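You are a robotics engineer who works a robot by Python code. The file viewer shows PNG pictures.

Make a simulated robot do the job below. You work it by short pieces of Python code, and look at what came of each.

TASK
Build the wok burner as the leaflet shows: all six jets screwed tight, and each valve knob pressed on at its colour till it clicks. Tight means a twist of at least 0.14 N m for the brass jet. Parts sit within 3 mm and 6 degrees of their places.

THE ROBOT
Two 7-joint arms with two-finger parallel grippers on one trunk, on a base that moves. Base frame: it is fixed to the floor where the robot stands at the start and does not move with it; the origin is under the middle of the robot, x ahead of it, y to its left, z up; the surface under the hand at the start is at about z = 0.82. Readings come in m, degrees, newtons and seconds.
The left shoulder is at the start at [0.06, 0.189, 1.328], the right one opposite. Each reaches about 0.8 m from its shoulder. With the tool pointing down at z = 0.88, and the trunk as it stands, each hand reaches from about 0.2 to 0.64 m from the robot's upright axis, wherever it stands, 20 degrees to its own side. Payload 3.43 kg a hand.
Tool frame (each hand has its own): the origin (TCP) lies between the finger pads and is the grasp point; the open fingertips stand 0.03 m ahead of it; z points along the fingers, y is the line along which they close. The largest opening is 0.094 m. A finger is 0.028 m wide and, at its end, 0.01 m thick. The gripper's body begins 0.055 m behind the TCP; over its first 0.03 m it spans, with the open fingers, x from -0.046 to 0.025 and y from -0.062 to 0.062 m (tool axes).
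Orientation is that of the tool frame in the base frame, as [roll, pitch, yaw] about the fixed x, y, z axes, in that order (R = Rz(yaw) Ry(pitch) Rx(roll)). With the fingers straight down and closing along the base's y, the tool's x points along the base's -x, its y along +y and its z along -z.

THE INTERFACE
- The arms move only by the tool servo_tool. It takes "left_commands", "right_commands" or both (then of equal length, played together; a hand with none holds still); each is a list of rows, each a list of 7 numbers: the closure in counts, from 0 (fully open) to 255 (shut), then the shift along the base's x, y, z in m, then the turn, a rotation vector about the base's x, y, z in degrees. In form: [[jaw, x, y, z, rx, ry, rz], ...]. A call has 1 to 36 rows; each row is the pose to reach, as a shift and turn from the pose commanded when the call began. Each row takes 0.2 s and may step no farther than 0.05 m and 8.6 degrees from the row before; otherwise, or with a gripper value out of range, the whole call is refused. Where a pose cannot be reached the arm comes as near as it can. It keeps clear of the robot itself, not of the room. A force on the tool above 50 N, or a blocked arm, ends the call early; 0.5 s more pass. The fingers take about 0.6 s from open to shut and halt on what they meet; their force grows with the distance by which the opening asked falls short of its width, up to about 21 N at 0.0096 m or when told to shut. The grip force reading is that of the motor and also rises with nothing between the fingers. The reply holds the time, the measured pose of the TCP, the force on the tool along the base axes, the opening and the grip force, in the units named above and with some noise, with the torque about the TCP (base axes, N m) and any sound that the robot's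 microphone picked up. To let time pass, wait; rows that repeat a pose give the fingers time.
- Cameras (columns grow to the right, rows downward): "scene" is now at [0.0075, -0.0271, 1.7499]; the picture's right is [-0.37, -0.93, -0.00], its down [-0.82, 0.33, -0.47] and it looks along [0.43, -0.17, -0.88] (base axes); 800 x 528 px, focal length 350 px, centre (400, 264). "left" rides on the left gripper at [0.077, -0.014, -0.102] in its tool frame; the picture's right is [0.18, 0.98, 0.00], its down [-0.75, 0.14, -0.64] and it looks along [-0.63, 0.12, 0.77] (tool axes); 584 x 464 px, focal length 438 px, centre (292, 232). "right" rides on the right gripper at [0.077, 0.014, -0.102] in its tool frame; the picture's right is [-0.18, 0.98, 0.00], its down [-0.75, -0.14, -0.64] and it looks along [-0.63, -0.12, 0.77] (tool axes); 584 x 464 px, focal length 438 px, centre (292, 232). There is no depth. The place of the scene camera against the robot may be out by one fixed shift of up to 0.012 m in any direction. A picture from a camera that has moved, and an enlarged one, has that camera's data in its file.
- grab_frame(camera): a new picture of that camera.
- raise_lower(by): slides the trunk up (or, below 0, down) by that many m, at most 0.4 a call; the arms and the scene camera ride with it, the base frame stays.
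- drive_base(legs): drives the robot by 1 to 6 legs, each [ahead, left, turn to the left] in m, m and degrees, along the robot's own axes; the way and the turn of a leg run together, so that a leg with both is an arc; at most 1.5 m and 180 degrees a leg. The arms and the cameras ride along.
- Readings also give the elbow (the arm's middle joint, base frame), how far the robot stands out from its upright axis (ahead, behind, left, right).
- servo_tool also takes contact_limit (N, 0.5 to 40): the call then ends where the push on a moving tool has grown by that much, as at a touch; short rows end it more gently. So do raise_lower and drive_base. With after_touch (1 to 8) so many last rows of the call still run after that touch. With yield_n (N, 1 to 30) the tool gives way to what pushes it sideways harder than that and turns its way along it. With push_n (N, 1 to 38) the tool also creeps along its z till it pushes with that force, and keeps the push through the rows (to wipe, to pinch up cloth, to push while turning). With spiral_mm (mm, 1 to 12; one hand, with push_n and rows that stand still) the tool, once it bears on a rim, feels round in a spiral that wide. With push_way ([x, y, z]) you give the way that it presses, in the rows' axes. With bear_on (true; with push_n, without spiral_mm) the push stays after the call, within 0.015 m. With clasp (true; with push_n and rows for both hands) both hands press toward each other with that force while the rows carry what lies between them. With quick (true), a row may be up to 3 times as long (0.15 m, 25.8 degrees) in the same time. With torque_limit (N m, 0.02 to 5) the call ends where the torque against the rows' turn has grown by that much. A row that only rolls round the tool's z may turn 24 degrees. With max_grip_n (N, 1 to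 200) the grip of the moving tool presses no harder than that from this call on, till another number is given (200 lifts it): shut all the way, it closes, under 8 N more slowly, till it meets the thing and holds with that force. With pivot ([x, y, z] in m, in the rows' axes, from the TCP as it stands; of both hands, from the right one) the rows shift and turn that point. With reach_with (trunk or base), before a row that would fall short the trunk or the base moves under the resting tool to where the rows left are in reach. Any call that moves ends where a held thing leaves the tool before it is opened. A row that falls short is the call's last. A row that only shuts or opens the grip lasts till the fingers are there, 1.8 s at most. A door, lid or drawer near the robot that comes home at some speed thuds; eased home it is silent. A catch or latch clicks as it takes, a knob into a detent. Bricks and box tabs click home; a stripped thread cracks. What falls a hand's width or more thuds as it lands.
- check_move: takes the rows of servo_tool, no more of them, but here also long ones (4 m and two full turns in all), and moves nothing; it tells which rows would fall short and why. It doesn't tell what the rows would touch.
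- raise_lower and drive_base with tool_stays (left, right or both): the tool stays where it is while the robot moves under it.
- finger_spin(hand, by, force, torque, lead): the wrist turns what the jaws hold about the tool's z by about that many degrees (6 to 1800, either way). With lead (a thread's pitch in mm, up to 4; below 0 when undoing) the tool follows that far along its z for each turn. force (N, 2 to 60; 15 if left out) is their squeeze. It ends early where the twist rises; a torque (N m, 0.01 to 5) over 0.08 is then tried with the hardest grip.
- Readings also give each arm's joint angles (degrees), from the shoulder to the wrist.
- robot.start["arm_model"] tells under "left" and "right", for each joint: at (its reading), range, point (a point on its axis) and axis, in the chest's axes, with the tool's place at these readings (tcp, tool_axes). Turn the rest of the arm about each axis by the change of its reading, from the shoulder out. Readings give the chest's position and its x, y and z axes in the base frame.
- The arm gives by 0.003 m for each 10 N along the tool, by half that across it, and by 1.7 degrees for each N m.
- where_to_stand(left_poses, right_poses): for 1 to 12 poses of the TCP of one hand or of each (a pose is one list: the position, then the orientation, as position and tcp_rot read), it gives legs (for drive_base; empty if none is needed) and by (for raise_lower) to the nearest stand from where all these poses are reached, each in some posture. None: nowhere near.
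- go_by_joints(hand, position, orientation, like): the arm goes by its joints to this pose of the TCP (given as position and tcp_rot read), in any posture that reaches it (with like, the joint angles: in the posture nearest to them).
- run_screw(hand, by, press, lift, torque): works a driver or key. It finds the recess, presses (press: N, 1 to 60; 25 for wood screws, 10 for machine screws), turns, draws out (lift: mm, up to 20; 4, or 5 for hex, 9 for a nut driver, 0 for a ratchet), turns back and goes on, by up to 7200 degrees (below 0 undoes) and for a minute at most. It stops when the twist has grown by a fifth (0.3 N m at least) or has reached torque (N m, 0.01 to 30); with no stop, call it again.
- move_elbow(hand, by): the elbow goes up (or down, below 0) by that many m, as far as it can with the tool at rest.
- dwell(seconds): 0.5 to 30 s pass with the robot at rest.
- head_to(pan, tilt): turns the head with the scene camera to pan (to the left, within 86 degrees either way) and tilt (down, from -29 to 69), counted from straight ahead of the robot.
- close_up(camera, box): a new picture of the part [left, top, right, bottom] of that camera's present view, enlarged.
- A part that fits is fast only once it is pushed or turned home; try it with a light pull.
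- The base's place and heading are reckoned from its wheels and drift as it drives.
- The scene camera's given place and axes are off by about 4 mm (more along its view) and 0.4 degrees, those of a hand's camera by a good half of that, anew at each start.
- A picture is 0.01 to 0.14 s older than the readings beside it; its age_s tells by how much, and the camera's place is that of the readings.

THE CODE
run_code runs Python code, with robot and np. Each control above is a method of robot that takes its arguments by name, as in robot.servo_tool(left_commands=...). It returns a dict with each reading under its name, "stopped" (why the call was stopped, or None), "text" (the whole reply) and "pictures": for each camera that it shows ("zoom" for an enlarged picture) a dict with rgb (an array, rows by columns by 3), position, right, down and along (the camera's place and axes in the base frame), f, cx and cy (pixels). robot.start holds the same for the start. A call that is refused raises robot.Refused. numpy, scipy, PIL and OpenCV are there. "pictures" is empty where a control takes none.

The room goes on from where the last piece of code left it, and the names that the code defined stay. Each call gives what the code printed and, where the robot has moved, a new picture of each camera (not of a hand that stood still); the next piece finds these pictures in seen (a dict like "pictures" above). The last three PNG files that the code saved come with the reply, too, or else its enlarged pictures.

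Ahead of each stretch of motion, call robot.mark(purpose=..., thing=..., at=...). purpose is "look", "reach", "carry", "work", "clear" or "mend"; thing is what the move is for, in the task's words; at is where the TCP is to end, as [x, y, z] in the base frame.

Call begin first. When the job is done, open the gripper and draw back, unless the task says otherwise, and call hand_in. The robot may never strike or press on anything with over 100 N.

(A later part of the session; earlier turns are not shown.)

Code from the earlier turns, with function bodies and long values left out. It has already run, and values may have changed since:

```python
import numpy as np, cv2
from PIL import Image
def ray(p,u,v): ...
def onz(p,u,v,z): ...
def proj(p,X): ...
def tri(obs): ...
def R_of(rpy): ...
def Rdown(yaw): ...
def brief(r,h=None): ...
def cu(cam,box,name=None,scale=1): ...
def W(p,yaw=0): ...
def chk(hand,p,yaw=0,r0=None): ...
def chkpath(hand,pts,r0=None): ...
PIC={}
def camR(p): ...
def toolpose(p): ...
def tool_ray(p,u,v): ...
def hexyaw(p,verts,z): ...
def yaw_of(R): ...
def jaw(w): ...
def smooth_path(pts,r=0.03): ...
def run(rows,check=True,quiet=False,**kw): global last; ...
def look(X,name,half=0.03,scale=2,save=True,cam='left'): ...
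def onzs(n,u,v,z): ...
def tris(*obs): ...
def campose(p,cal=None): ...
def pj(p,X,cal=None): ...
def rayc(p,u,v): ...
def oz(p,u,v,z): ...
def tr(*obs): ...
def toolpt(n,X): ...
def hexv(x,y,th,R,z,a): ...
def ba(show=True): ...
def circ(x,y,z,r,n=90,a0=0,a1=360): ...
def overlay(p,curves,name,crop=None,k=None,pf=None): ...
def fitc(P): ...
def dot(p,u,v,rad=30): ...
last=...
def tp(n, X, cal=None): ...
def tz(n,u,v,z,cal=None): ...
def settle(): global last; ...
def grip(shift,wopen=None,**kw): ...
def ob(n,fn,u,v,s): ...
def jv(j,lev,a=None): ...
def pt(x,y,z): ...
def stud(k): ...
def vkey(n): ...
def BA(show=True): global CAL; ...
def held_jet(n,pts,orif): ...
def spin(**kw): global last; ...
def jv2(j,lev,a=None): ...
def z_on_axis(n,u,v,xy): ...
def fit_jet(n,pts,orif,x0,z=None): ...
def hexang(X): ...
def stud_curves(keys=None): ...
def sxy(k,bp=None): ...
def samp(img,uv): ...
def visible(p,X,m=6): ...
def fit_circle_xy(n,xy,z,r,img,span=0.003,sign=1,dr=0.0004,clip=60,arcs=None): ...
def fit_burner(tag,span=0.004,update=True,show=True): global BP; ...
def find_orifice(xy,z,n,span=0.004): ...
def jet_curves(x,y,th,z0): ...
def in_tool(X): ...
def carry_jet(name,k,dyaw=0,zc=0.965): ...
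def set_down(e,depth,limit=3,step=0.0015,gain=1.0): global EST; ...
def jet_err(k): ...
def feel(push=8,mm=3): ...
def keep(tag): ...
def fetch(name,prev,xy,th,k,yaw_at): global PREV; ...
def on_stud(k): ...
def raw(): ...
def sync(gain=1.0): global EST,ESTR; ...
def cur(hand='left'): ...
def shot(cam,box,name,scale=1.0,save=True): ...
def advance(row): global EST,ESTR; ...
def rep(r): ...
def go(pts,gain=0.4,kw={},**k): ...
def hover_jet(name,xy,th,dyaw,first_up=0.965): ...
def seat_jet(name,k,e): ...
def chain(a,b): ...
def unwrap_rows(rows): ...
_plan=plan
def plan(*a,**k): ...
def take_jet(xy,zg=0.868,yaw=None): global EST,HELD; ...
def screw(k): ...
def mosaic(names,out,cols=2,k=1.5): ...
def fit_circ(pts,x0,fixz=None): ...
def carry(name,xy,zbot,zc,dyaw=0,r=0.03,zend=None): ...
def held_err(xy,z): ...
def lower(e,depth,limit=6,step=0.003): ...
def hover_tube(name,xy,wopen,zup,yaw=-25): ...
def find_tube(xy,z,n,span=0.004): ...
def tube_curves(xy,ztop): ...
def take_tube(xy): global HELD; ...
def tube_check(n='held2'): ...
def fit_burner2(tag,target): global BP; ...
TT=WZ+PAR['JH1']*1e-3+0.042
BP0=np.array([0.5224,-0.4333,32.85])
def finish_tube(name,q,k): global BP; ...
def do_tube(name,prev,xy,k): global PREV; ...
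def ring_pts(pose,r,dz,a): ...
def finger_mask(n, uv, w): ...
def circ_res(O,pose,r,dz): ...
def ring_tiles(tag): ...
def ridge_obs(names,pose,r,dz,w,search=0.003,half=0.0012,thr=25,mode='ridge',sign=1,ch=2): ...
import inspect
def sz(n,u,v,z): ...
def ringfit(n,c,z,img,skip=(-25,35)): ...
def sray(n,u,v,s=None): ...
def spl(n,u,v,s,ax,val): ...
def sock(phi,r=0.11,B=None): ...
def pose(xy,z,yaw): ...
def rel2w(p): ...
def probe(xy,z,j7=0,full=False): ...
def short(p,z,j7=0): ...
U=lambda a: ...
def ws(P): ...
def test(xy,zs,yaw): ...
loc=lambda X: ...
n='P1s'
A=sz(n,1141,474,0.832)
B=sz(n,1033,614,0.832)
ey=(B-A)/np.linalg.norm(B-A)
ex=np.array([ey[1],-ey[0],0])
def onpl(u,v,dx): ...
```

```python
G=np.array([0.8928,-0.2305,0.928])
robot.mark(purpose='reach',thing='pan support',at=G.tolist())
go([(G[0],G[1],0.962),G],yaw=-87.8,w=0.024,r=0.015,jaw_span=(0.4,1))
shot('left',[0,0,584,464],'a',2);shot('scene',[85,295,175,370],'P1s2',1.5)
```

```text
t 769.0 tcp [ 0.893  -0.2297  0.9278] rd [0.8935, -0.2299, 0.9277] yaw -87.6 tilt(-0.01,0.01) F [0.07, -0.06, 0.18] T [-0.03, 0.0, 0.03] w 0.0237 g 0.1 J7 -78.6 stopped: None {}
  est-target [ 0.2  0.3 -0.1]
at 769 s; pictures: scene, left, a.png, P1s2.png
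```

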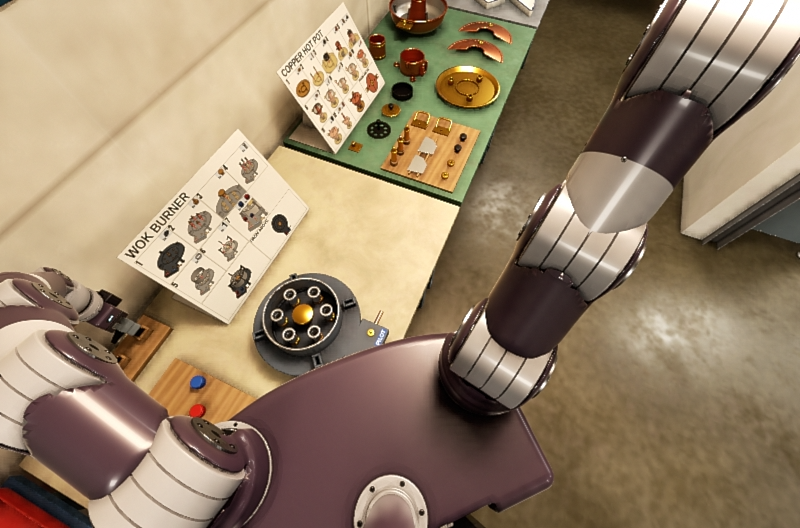

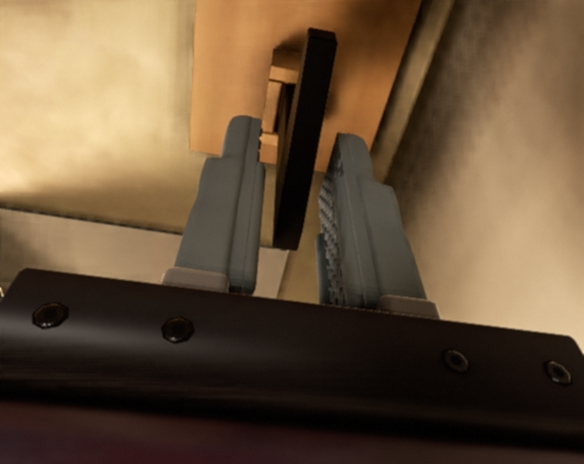

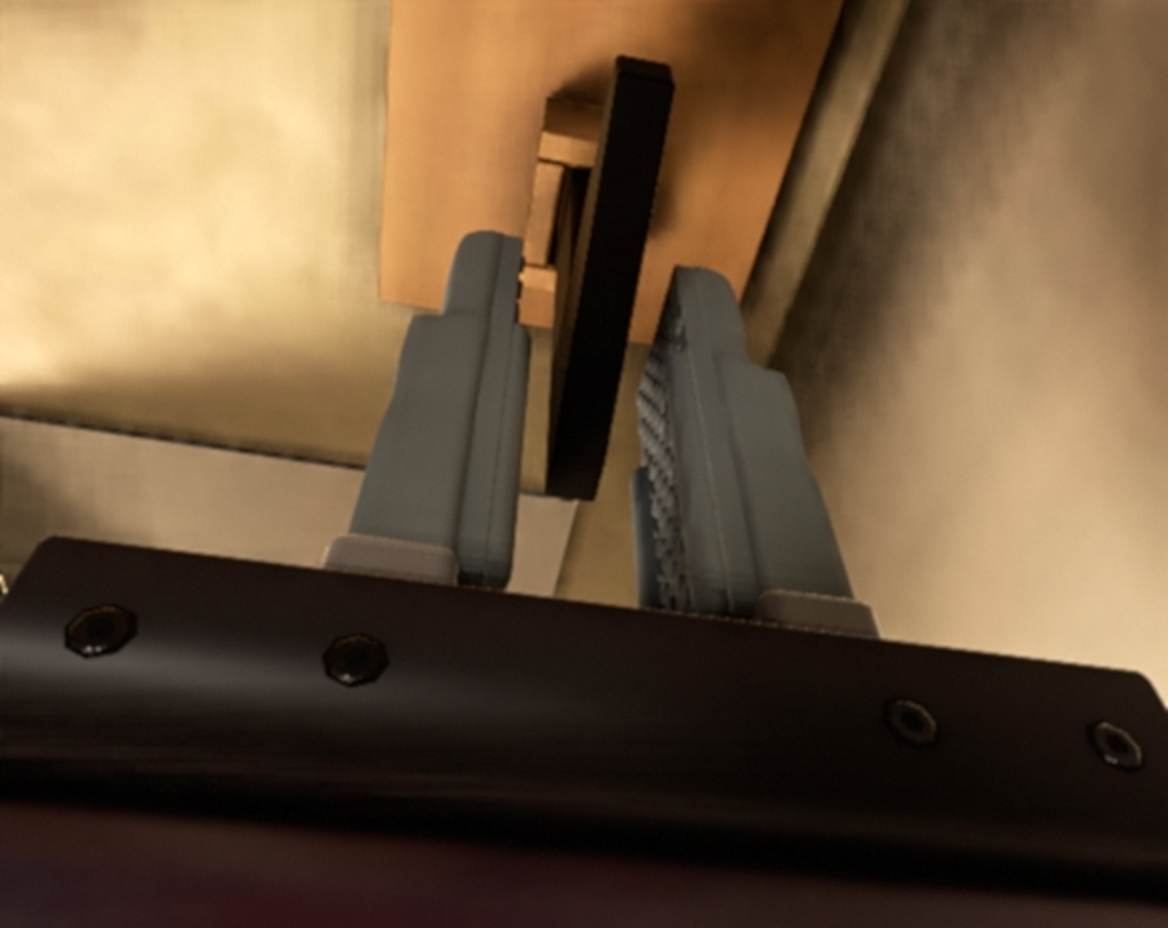

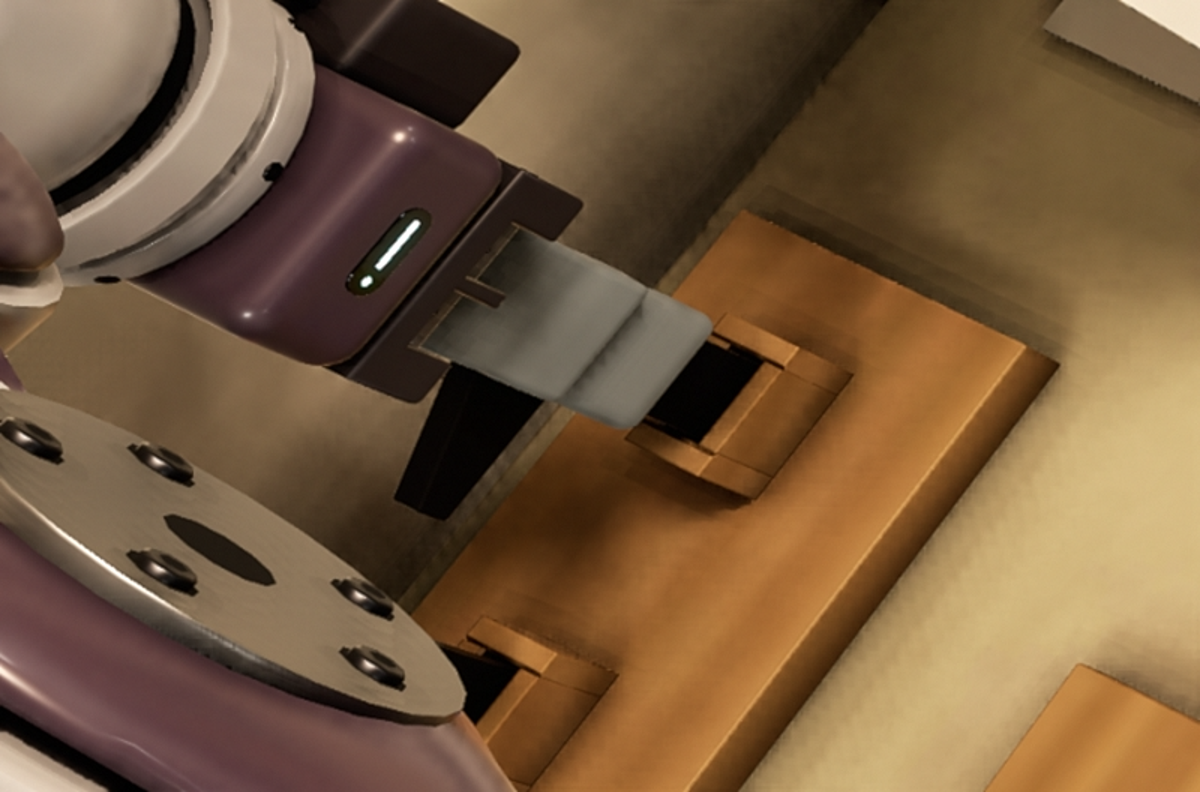

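```python
shot('left',[230,0,370,260],'P1o',2,save=False)
grip([0,0,0]);settle();sync(0.4);rep(last)
shot('left',[230,0,370,260],'P1g',2)
```

```text
t 769.5 tcp [ 0.8926 -0.2298  0.9279] rd [0.893, -0.23, 0.9278] yaw -87.6 tilt(-0.04,0.06) F [-0.07, 0.37, 0.04] T [0.0, -0.02, 0.04] w 0.0121 g 20.7 J7 -78.5 stopped: None {}
t 770.0 tcp [ 0.8925 -0.2297  0.9279] rd [0.893, -0.23, 0.9278] yaw -87.6 tilt(-0.03,0.06) F [-0.26, -0.02, 0.18] T [0.03, 0.02, 0.0] w 0.012 g 20.9 J7 -78.6 stopped: None {}
at 770 s; pictures: scene, left, P1g.png
```

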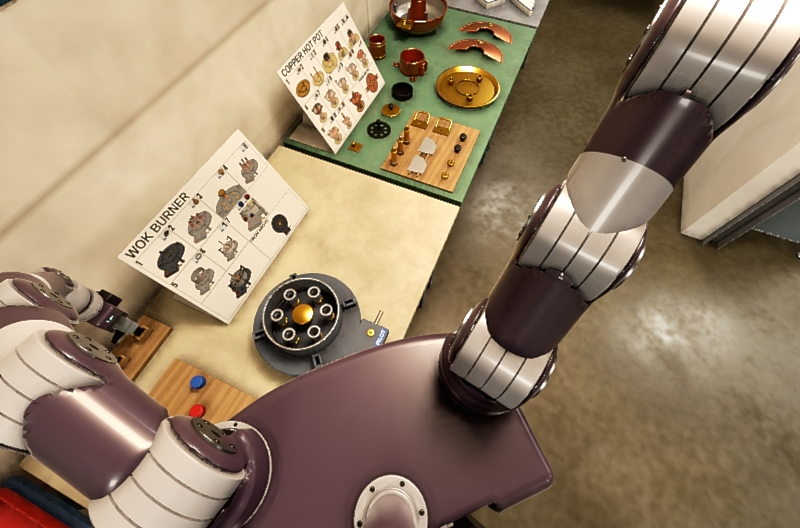

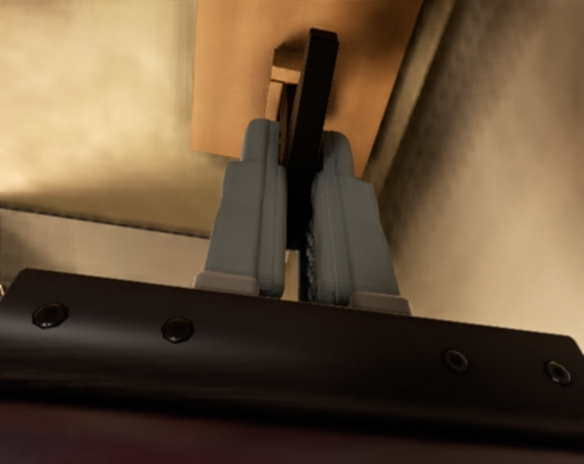

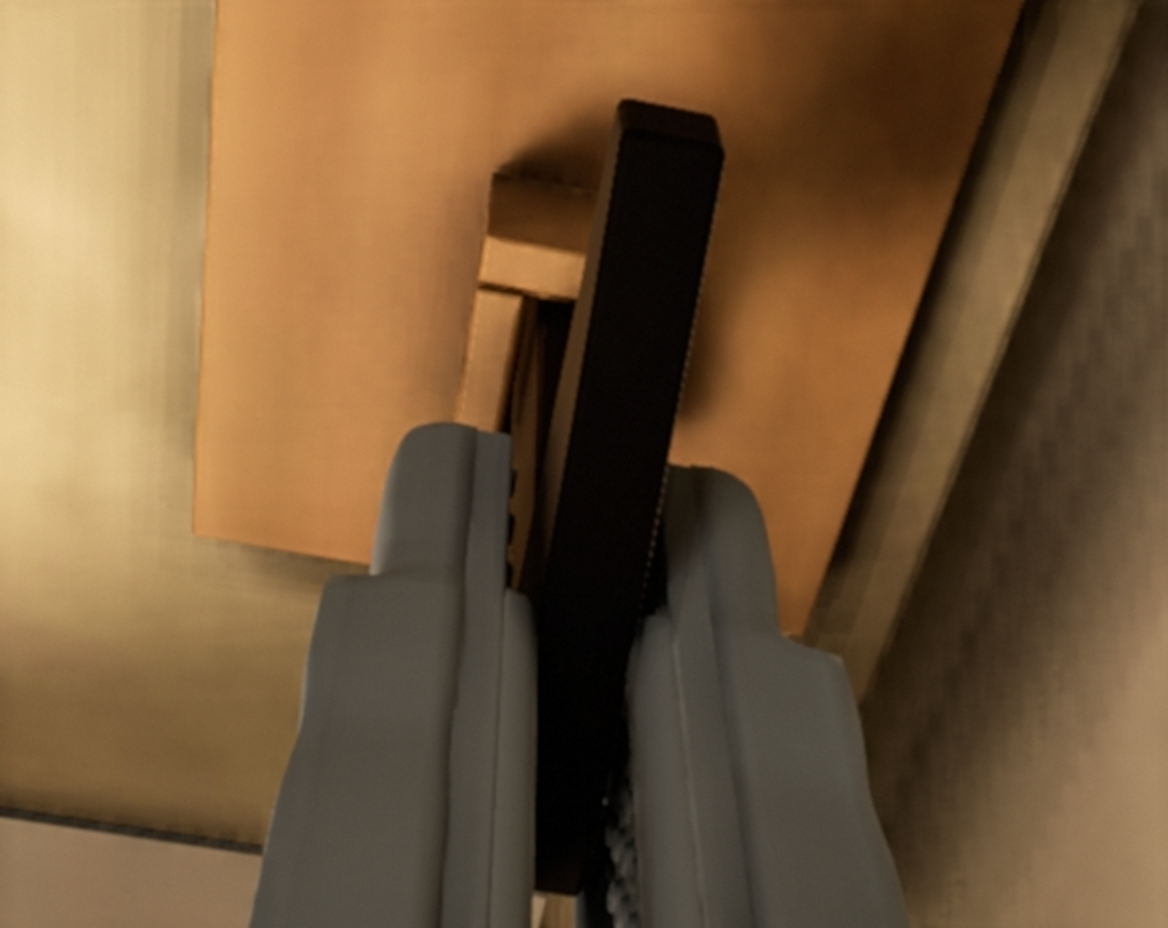

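```python
BP=np.array([0.5205,-0.4353,32.25]);BP0=BP.copy()
def sk(i,B=None):
    B=BP if B is None else B
    a=B[2]+15+90*i;return B[:2]+0.1133*U(a),a
HELD=in_tool([0.8927,-0.2305,0.832]);print(HELD)
HELD=np.array([HELD[0],0,HELD[2]])
xy,a=sk(3);yaw=a-360;T=np.r_[xy,0.913]-Rdown(yaw).apply(HELD);print(xy,yaw,T)
robot.mark(purpose='carry',thing='pan support',at=[T[0],T[1],T[2]-0.032])
t,R=cur()
go([(t[0],t[1],0.99),(0.655,-0.245,1.058),(T[0],T[1],1.058),T],yaw=yaw,r=0.035,rot_span=(0.3,0.9))
shot('left',[200,0,380,220],'Q1',2);shot('scene',[255,245,335,310],'Q1s',2)
```

```text
[-0.0004 -0.0002  0.0959]
[ 0.6037 -0.5122] -42.75 [ 0.6034 -0.5119  1.0089]
t 775.8 tcp [ 0.6018 -0.5144  1.009 ] rd [0.6025, -0.5127, 1.0072] yaw -42.7 tilt(0.08,0.18) F [0.02, 0.23, -1.69] T [0.01, -0.02, 0.02] w 0.012 g 20.8 J7 16.3 stopped: None {}
  est-target [-0.5 -0.7 -0.3]
at 776 s; pictures: scene, left, Q1.png, Q1s.png
```

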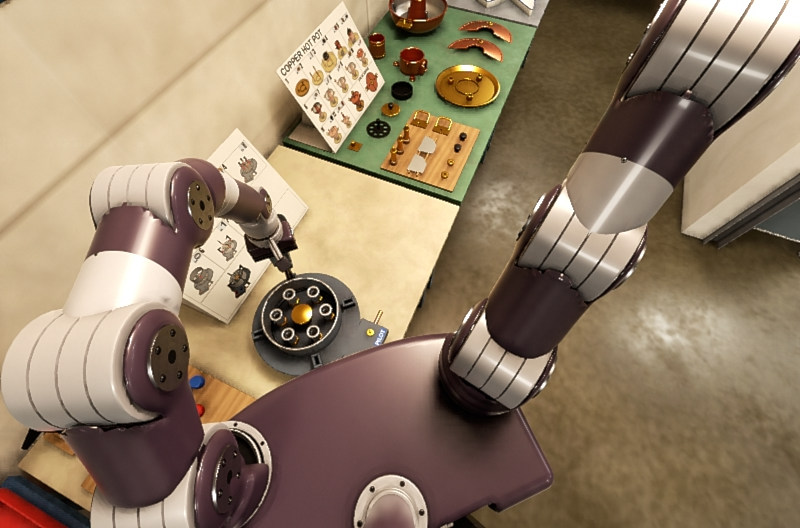

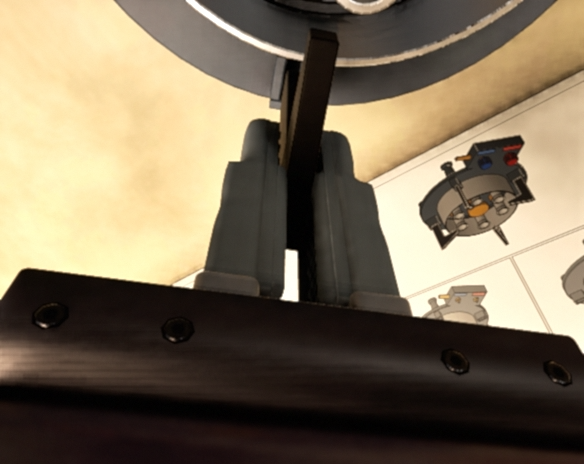

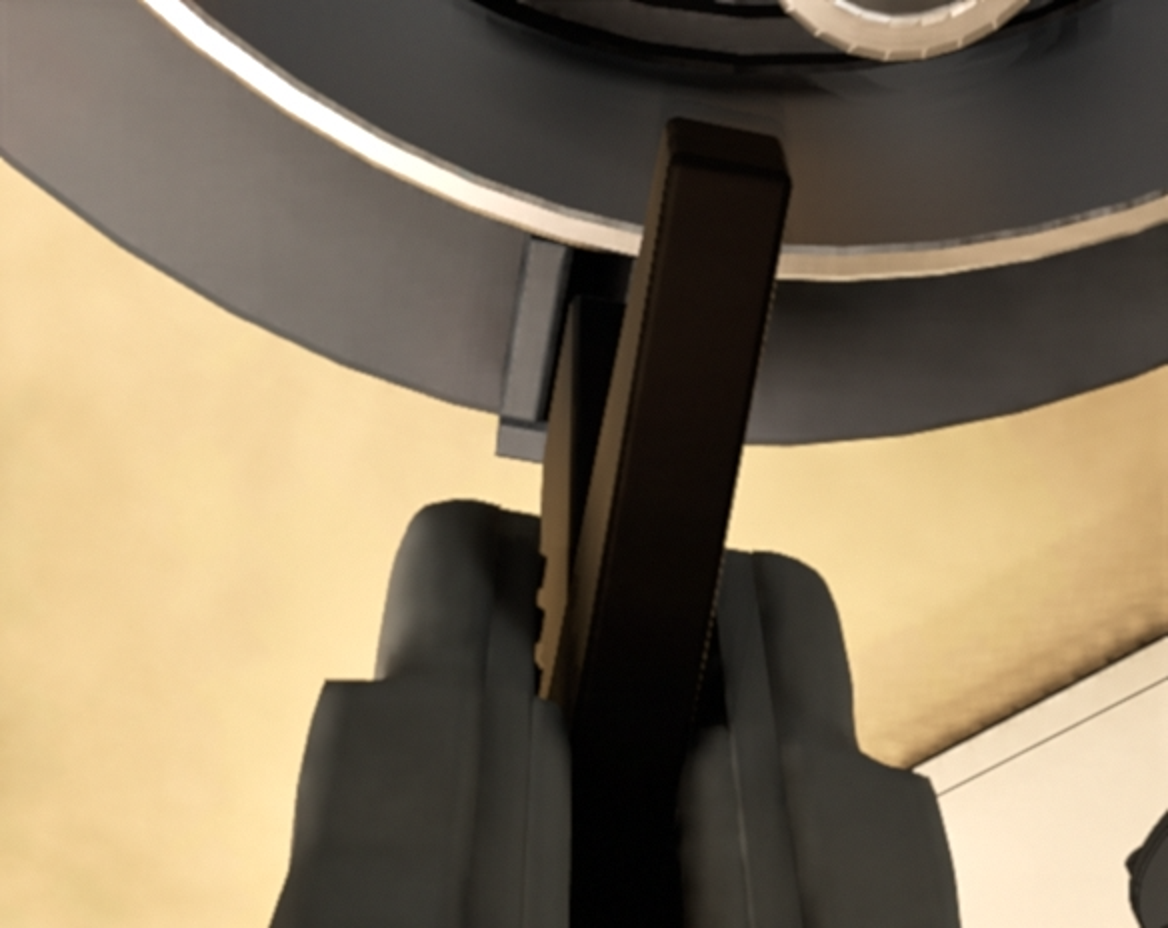

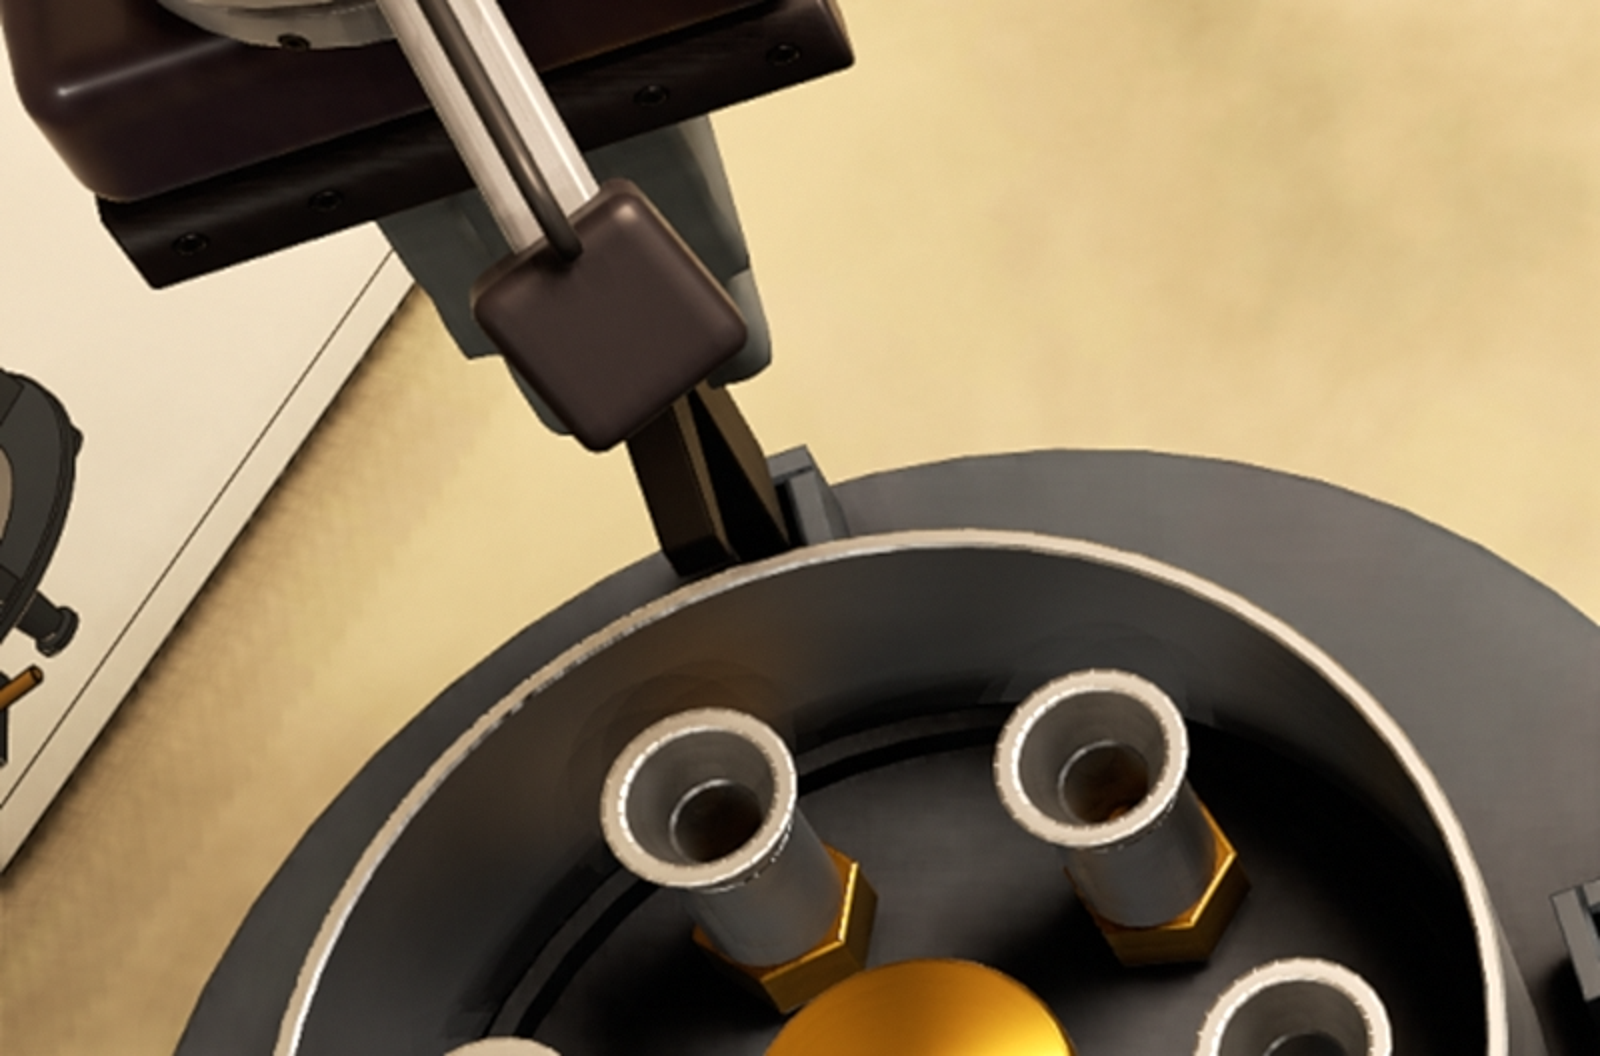

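```python
def gam(n,out,g=0.5,k=2):
    a=PIC[n]['rgb'].astype(float)/255;Image.fromarray((a**g*255).astype('uint8')).resize((int(a.shape[1]*k),int(a.shape[0]*k)),Image.BICUBIC).save(out)
shot('left',[245,45,325,125],'Q1z',2,save=False);gam('Q1z','m1.png')
def boxpts(c,a,hl,hw,z,n=12):
    er_=np.r_[U(a),0];et_=np.r_[U(a+90),0];C=np.r_[c[:2],z];Q=[C+er_*sx*hl+et_*sy*hw for sx,sy in ((1,1),(1,-1),(-1,-1),(-1,1),(1,1))]
    return np.vstack([np.linspace(Q[i],Q[i+1],n) for i in range(4)])
t,R=cur();xy,a=sk(3);ft=t+R.apply(HELD)
overlay('Q1z',[boxpts(xy,a,0.0153,0.0095,0.905),boxpts(ft,yaw_of(R),0.010,0.004,ft[2])],'m2.png')
```

```text
at 776 s; pictures: m1.png, m2.png
```

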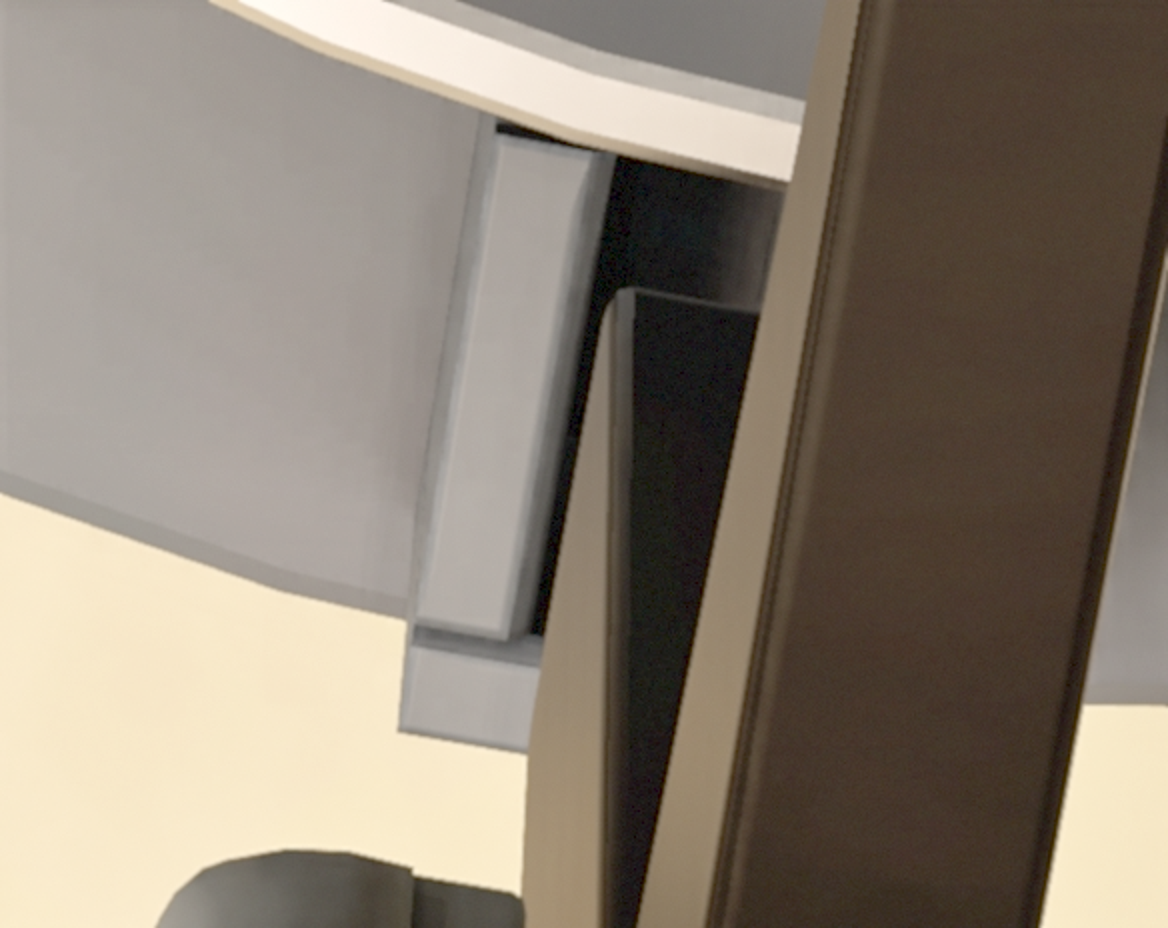

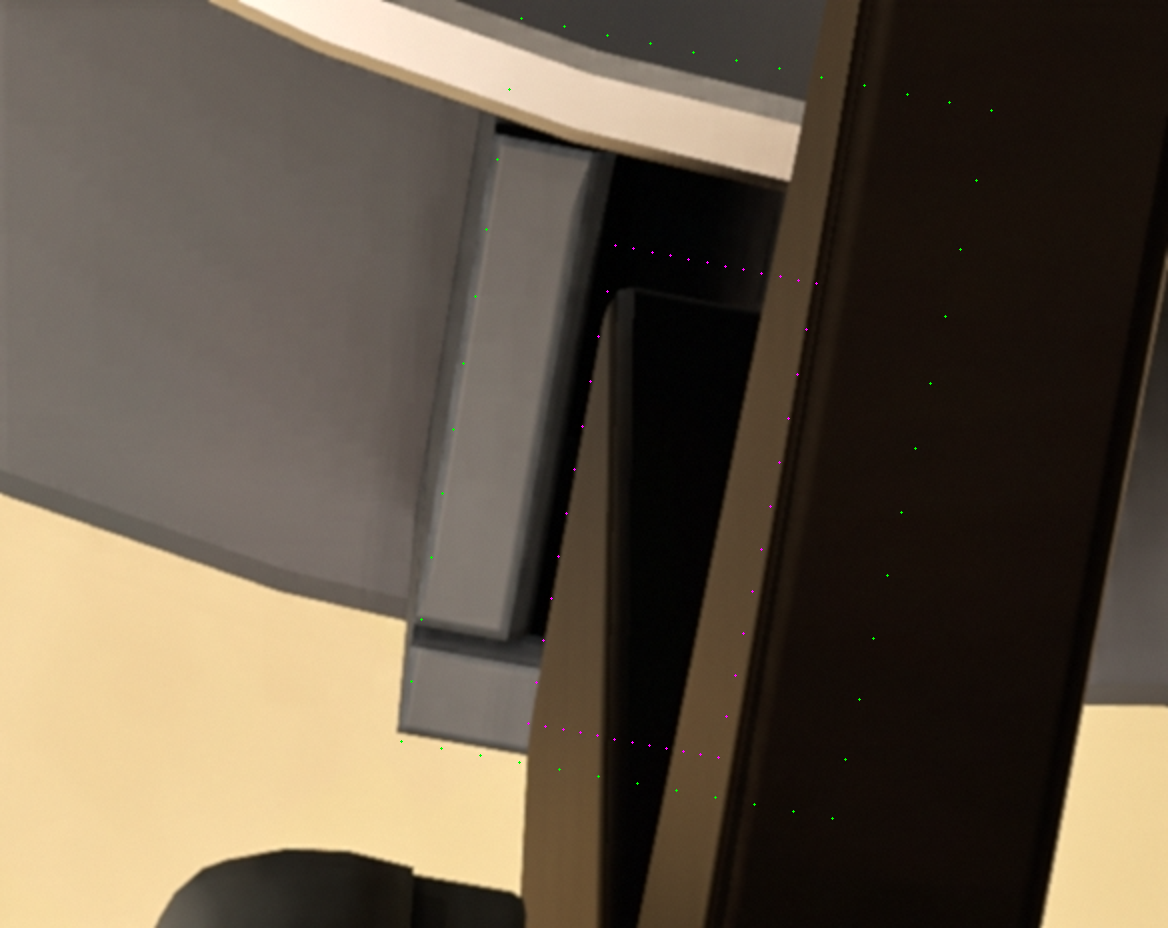

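```python
print('pocket corner',tz('P1g',486,236,0.076)*1e3,tz('P1g',492,175,0.096)*1e3)
print('top outer edge',tz('P1g',556,893,-0.004)*1e3)
print('tip P1g',tz('P1g',621,100,0.028)*1e3,tz('P1g',716,116,0.028)*1e3,'Q1',tz('Q1',669,118,0.028)*1e3,tz('Q1',779,137,0.028)*1e3)
print('foot inner corner',tz('Q1z',612,287,0.096)*1e3,tz('Q1z',755,312,0.096)*1e3,'outer',tz('Q1z',527,755,0.096)*1e3)
print('inner edge up',tz('Q1z',606,920,0.0)*1e3)
def tx(n,u,v,y):
    a_,b_=tz(n,u,v,0.0),tz(n,u,v,0.1);return a_+(b_-a_)*(y-a_[1])/(b_[1]-a_[1])
print('crook',tx('Q1',569,690,-0.004)*1e3)
t,R=cur();dz=t[2]-0.905
print('socket corner',tz('Q1z',399,731,dz)*1e3,'wall ends',tz('Q1z',497,134,dz)*1e3,tz('Q1z',416,624,dz)*1e3,'inner edge',tz('Q1z',613,157,dz+0.001)*1e3,tz('Q1z',532,633,dz+0.001)*1e3,dz)
```

```text
pocket corner [ 15.2845 -11.1281  76.    ] [ 15.7458 -11.175   96.    ]
top outer edge [-10.9706   2.0952  -4.    ]
tip P1g [44.7663 -3.2835 28.    ] [45.008   4.4068 28.    ] Q1 [44.7692 -3.3477 28.    ] [44.9768  4.1925 28.    ]
foot inner corner [ 7.8835 -3.8317 96.    ] [ 7.9697  1.8658 96.    ] outer [-11.878   -3.8249  96.    ]
inner edge up [28.1734 -6.7113  0.    ]
crook [12.0482 -4.      7.7739]
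socket corner [-15.2584  -9.013  103.5611] wall ends [ 10.3281  -9.0166 103.5611] [-10.3809  -9.0373 103.5611] inner edge [  9.977   -4.258  104.5611] [-10.2802  -4.0782 104.5611] 0.10356110910123673
at 776 s; pictures: none, as the robot has not moved
```

```python
t,R=cur();e=R.apply([-0.002,-0.00015,0]);e[2]=t[2]-0.096-0.881
robot.mark(purpose='carry',thing='pan support',at=(t-e).tolist())
r=lower(e,0.003,limit=5,step=0.004)
t,R=cur();print('foot z',t[2]-0.096)
shot('left',[200,0,380,220],'Q1b',2,save=False);gam('Q1b','m1.png',0.6);shot('scene',[255,245,335,310],'Q1s2',1.5)
```

```text
no touch {}
t 778.6 tcp [ 0.6021 -0.5112  0.9757] rd [0.6011, -0.5103, 0.9734] yaw -42.7 tilt(0.21,0.16) F [0.69, -1.01, -2.01] T [-0.03, -0.05, 0.04] w 0.012 g 21.9 J7 16.4 stopped: None {}
foot z 0.8785615921508884
at 779 s; pictures: scene, left, m1.png, Q1s2.png
```

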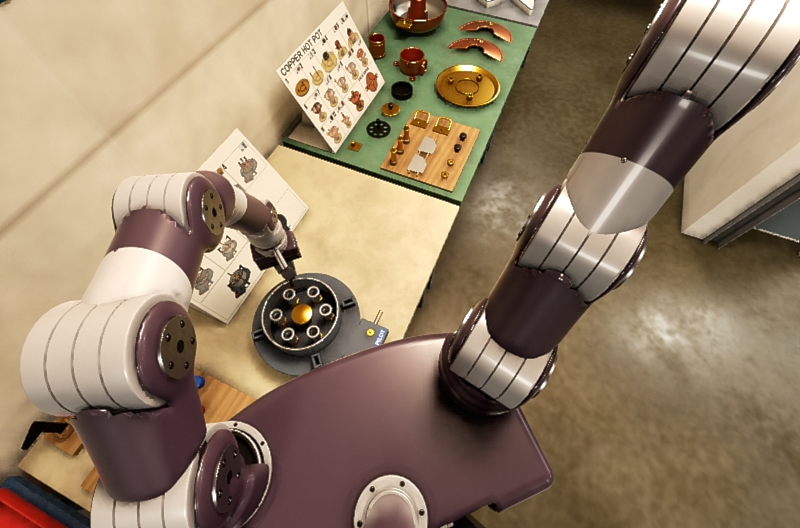

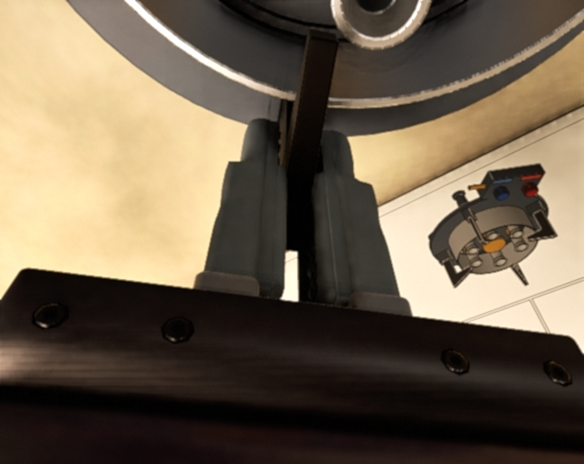

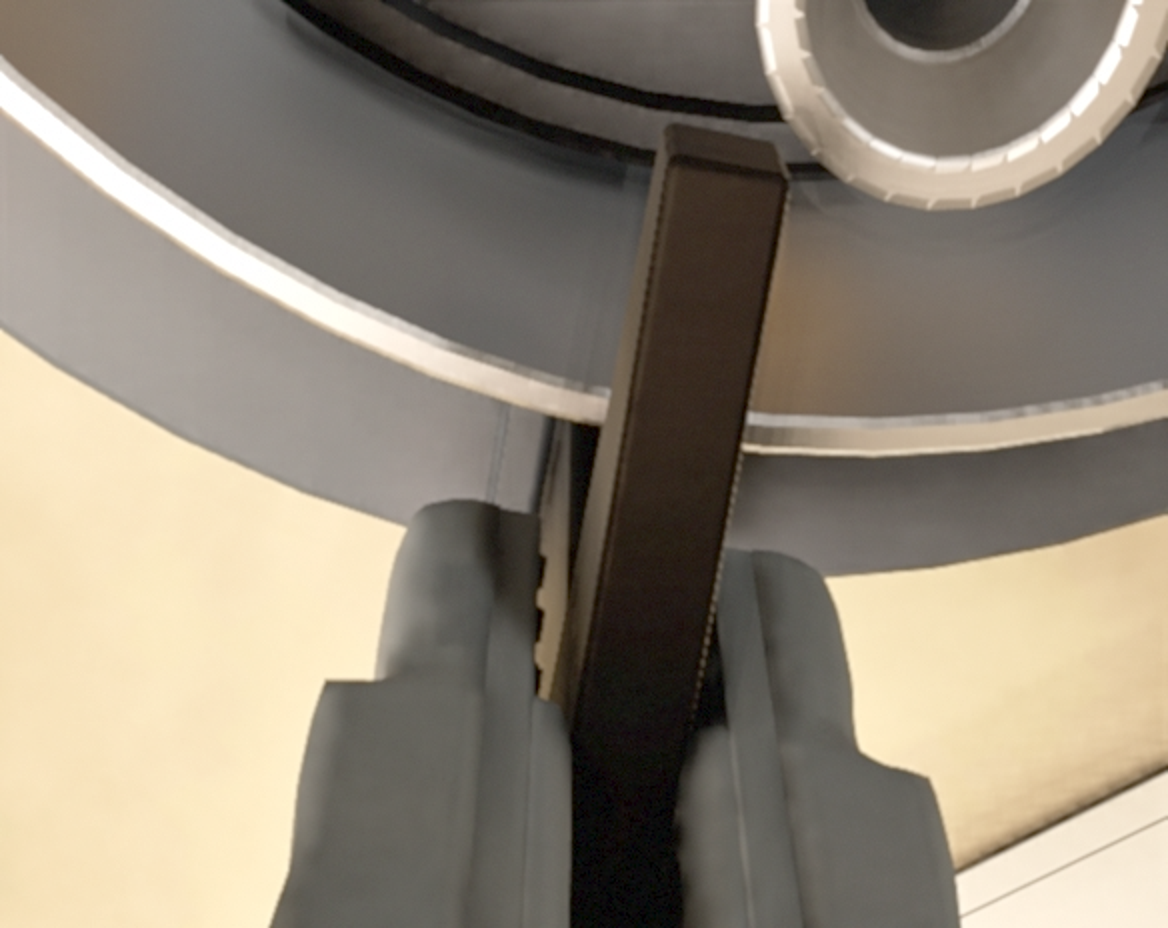

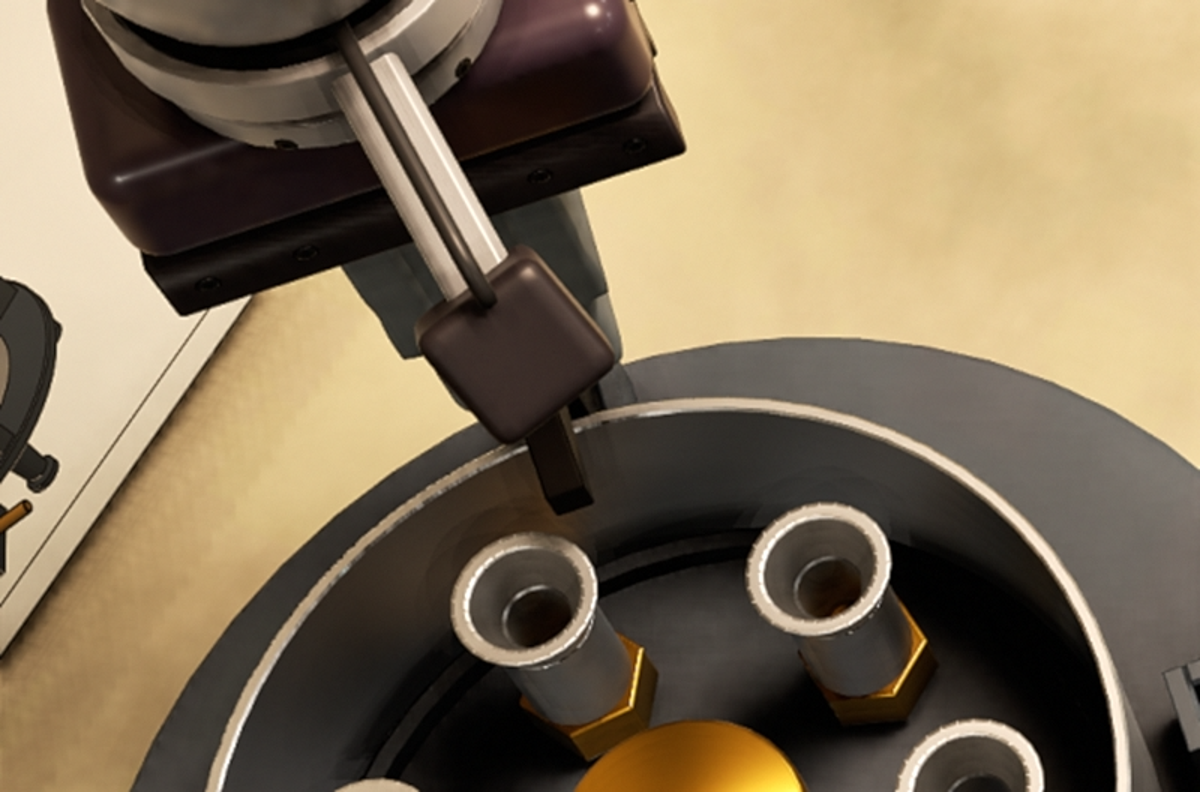

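```python
r=lower(np.array([0,0,0.0]),0.008,limit=4,step=0.002)
t,R=cur();print('foot z',t[2]-0.096)
shot('left',[200,0,380,220],'Q1c',2,save=False);gam('Q1c','m1.png',0.6)
```

```text
touch {}
t 780.4 tcp [ 0.6023 -0.5123  0.9708] rd [0.6018, -0.5116, 0.9709] yaw -42.6 tilt(0.20,0.19) F [0.42, 0.18, -0.38] T [0.02, -0.05, -0.02] w 0.012 g 20.8 J7 16.4 stopped: None {}
foot z 0.8748478550693182
at 780 s; pictures: scene, m1.png
```

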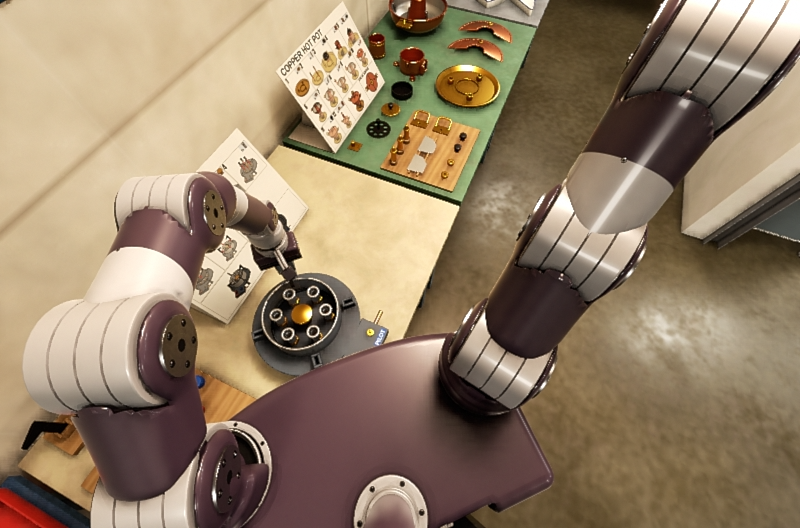

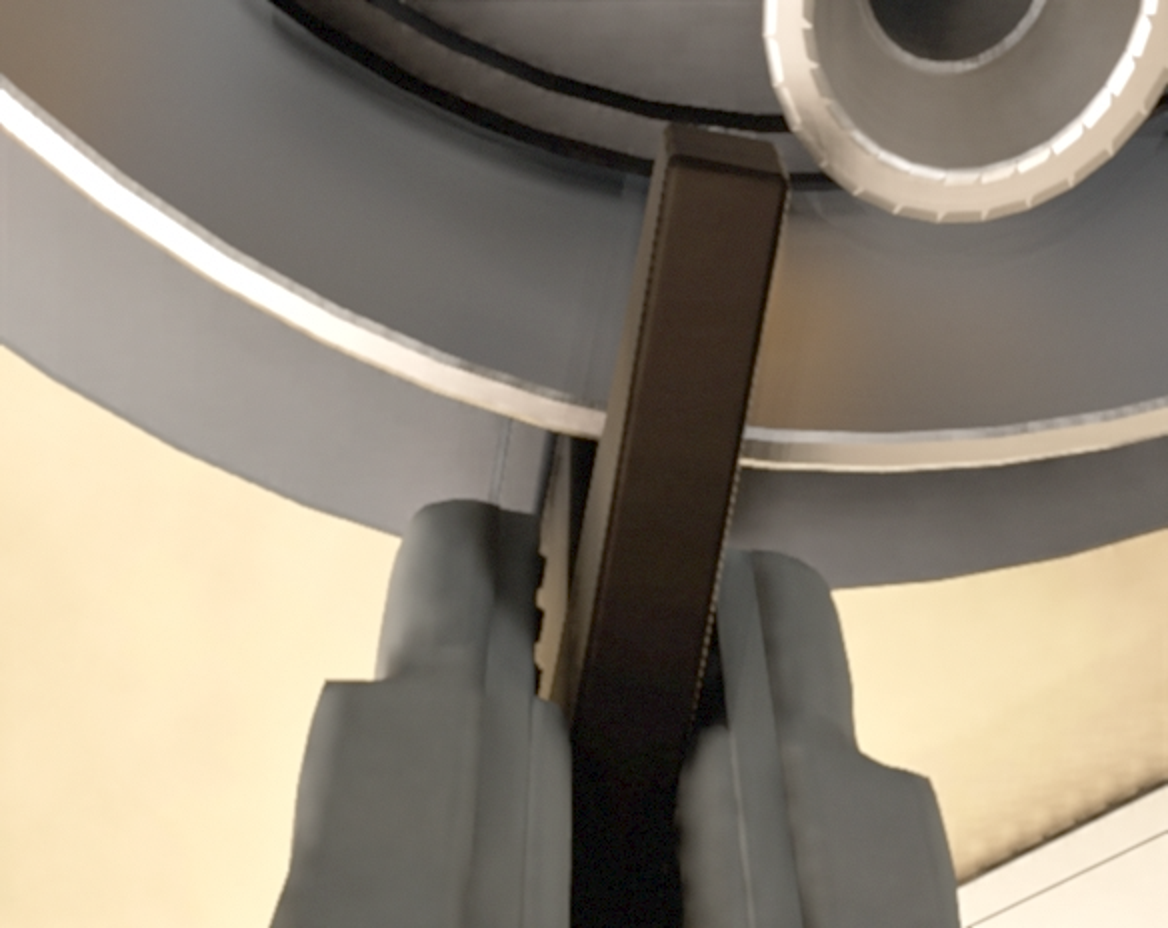

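```python
A2=sz('P1s',879,806,0.832);B2=sz('P1s',763,958,0.832);pitch=((A2+B2)-(A+B))[:2]/2;print(pitch)
PK=[np.array([0.8927,-0.231])+i*np.linalg.norm(pitch)*U(92.2) for i in range(4)];print(PK)
def release(name,zup,w=0.026):
    t,R=cur();robot.mark(purpose='clear',thing=name,at=[t[0],t[1],zup])
    j=jaw(w);rows=[[j,0,0,0,0,0,0]];run(rows,check=False,quiet=True)
release('pan support',1.03)
t,R=cur();G=np.r_[PK[1]+0.0005*U(92.2),0.928]
robot.mark(purpose='reach',thing='pan support',at=G.tolist())
go([(t[0],t[1],1.035),(0.65,-0.23,1.035),(G[0],G[1],1.0),(G[0],G[1],0.968)],yaw=-87.8,w=0.026,r=0.025,rot_span=(0.2,0.8))
shot('left',[230,0,370,260],'P2',2);shot('scene',[245,255,365,345],'Q1s3',1.5)
```

```text
[-0.002   0.0808]
[array([ 0.8927, -0.231 ]), array([ 0.8896, -0.1502]), array([ 0.8865, -0.0694]), array([0.8834, 0.0114])]
t 787.1 tcp [ 0.8893 -0.1493  0.9682] rd [0.8891, -0.1479, 0.9688] yaw -87.9 tilt(-0.51,0.14) F [0.35, 0.41, -0.21] T [0.06, 0.0, 0.01] w 0.0258 g 0.1 J7 -87.7 stopped: None {}
  est-target [-0.1  0.4  0.2]
at 787 s; pictures: scene, left, P2.png, Q1s3.png
```

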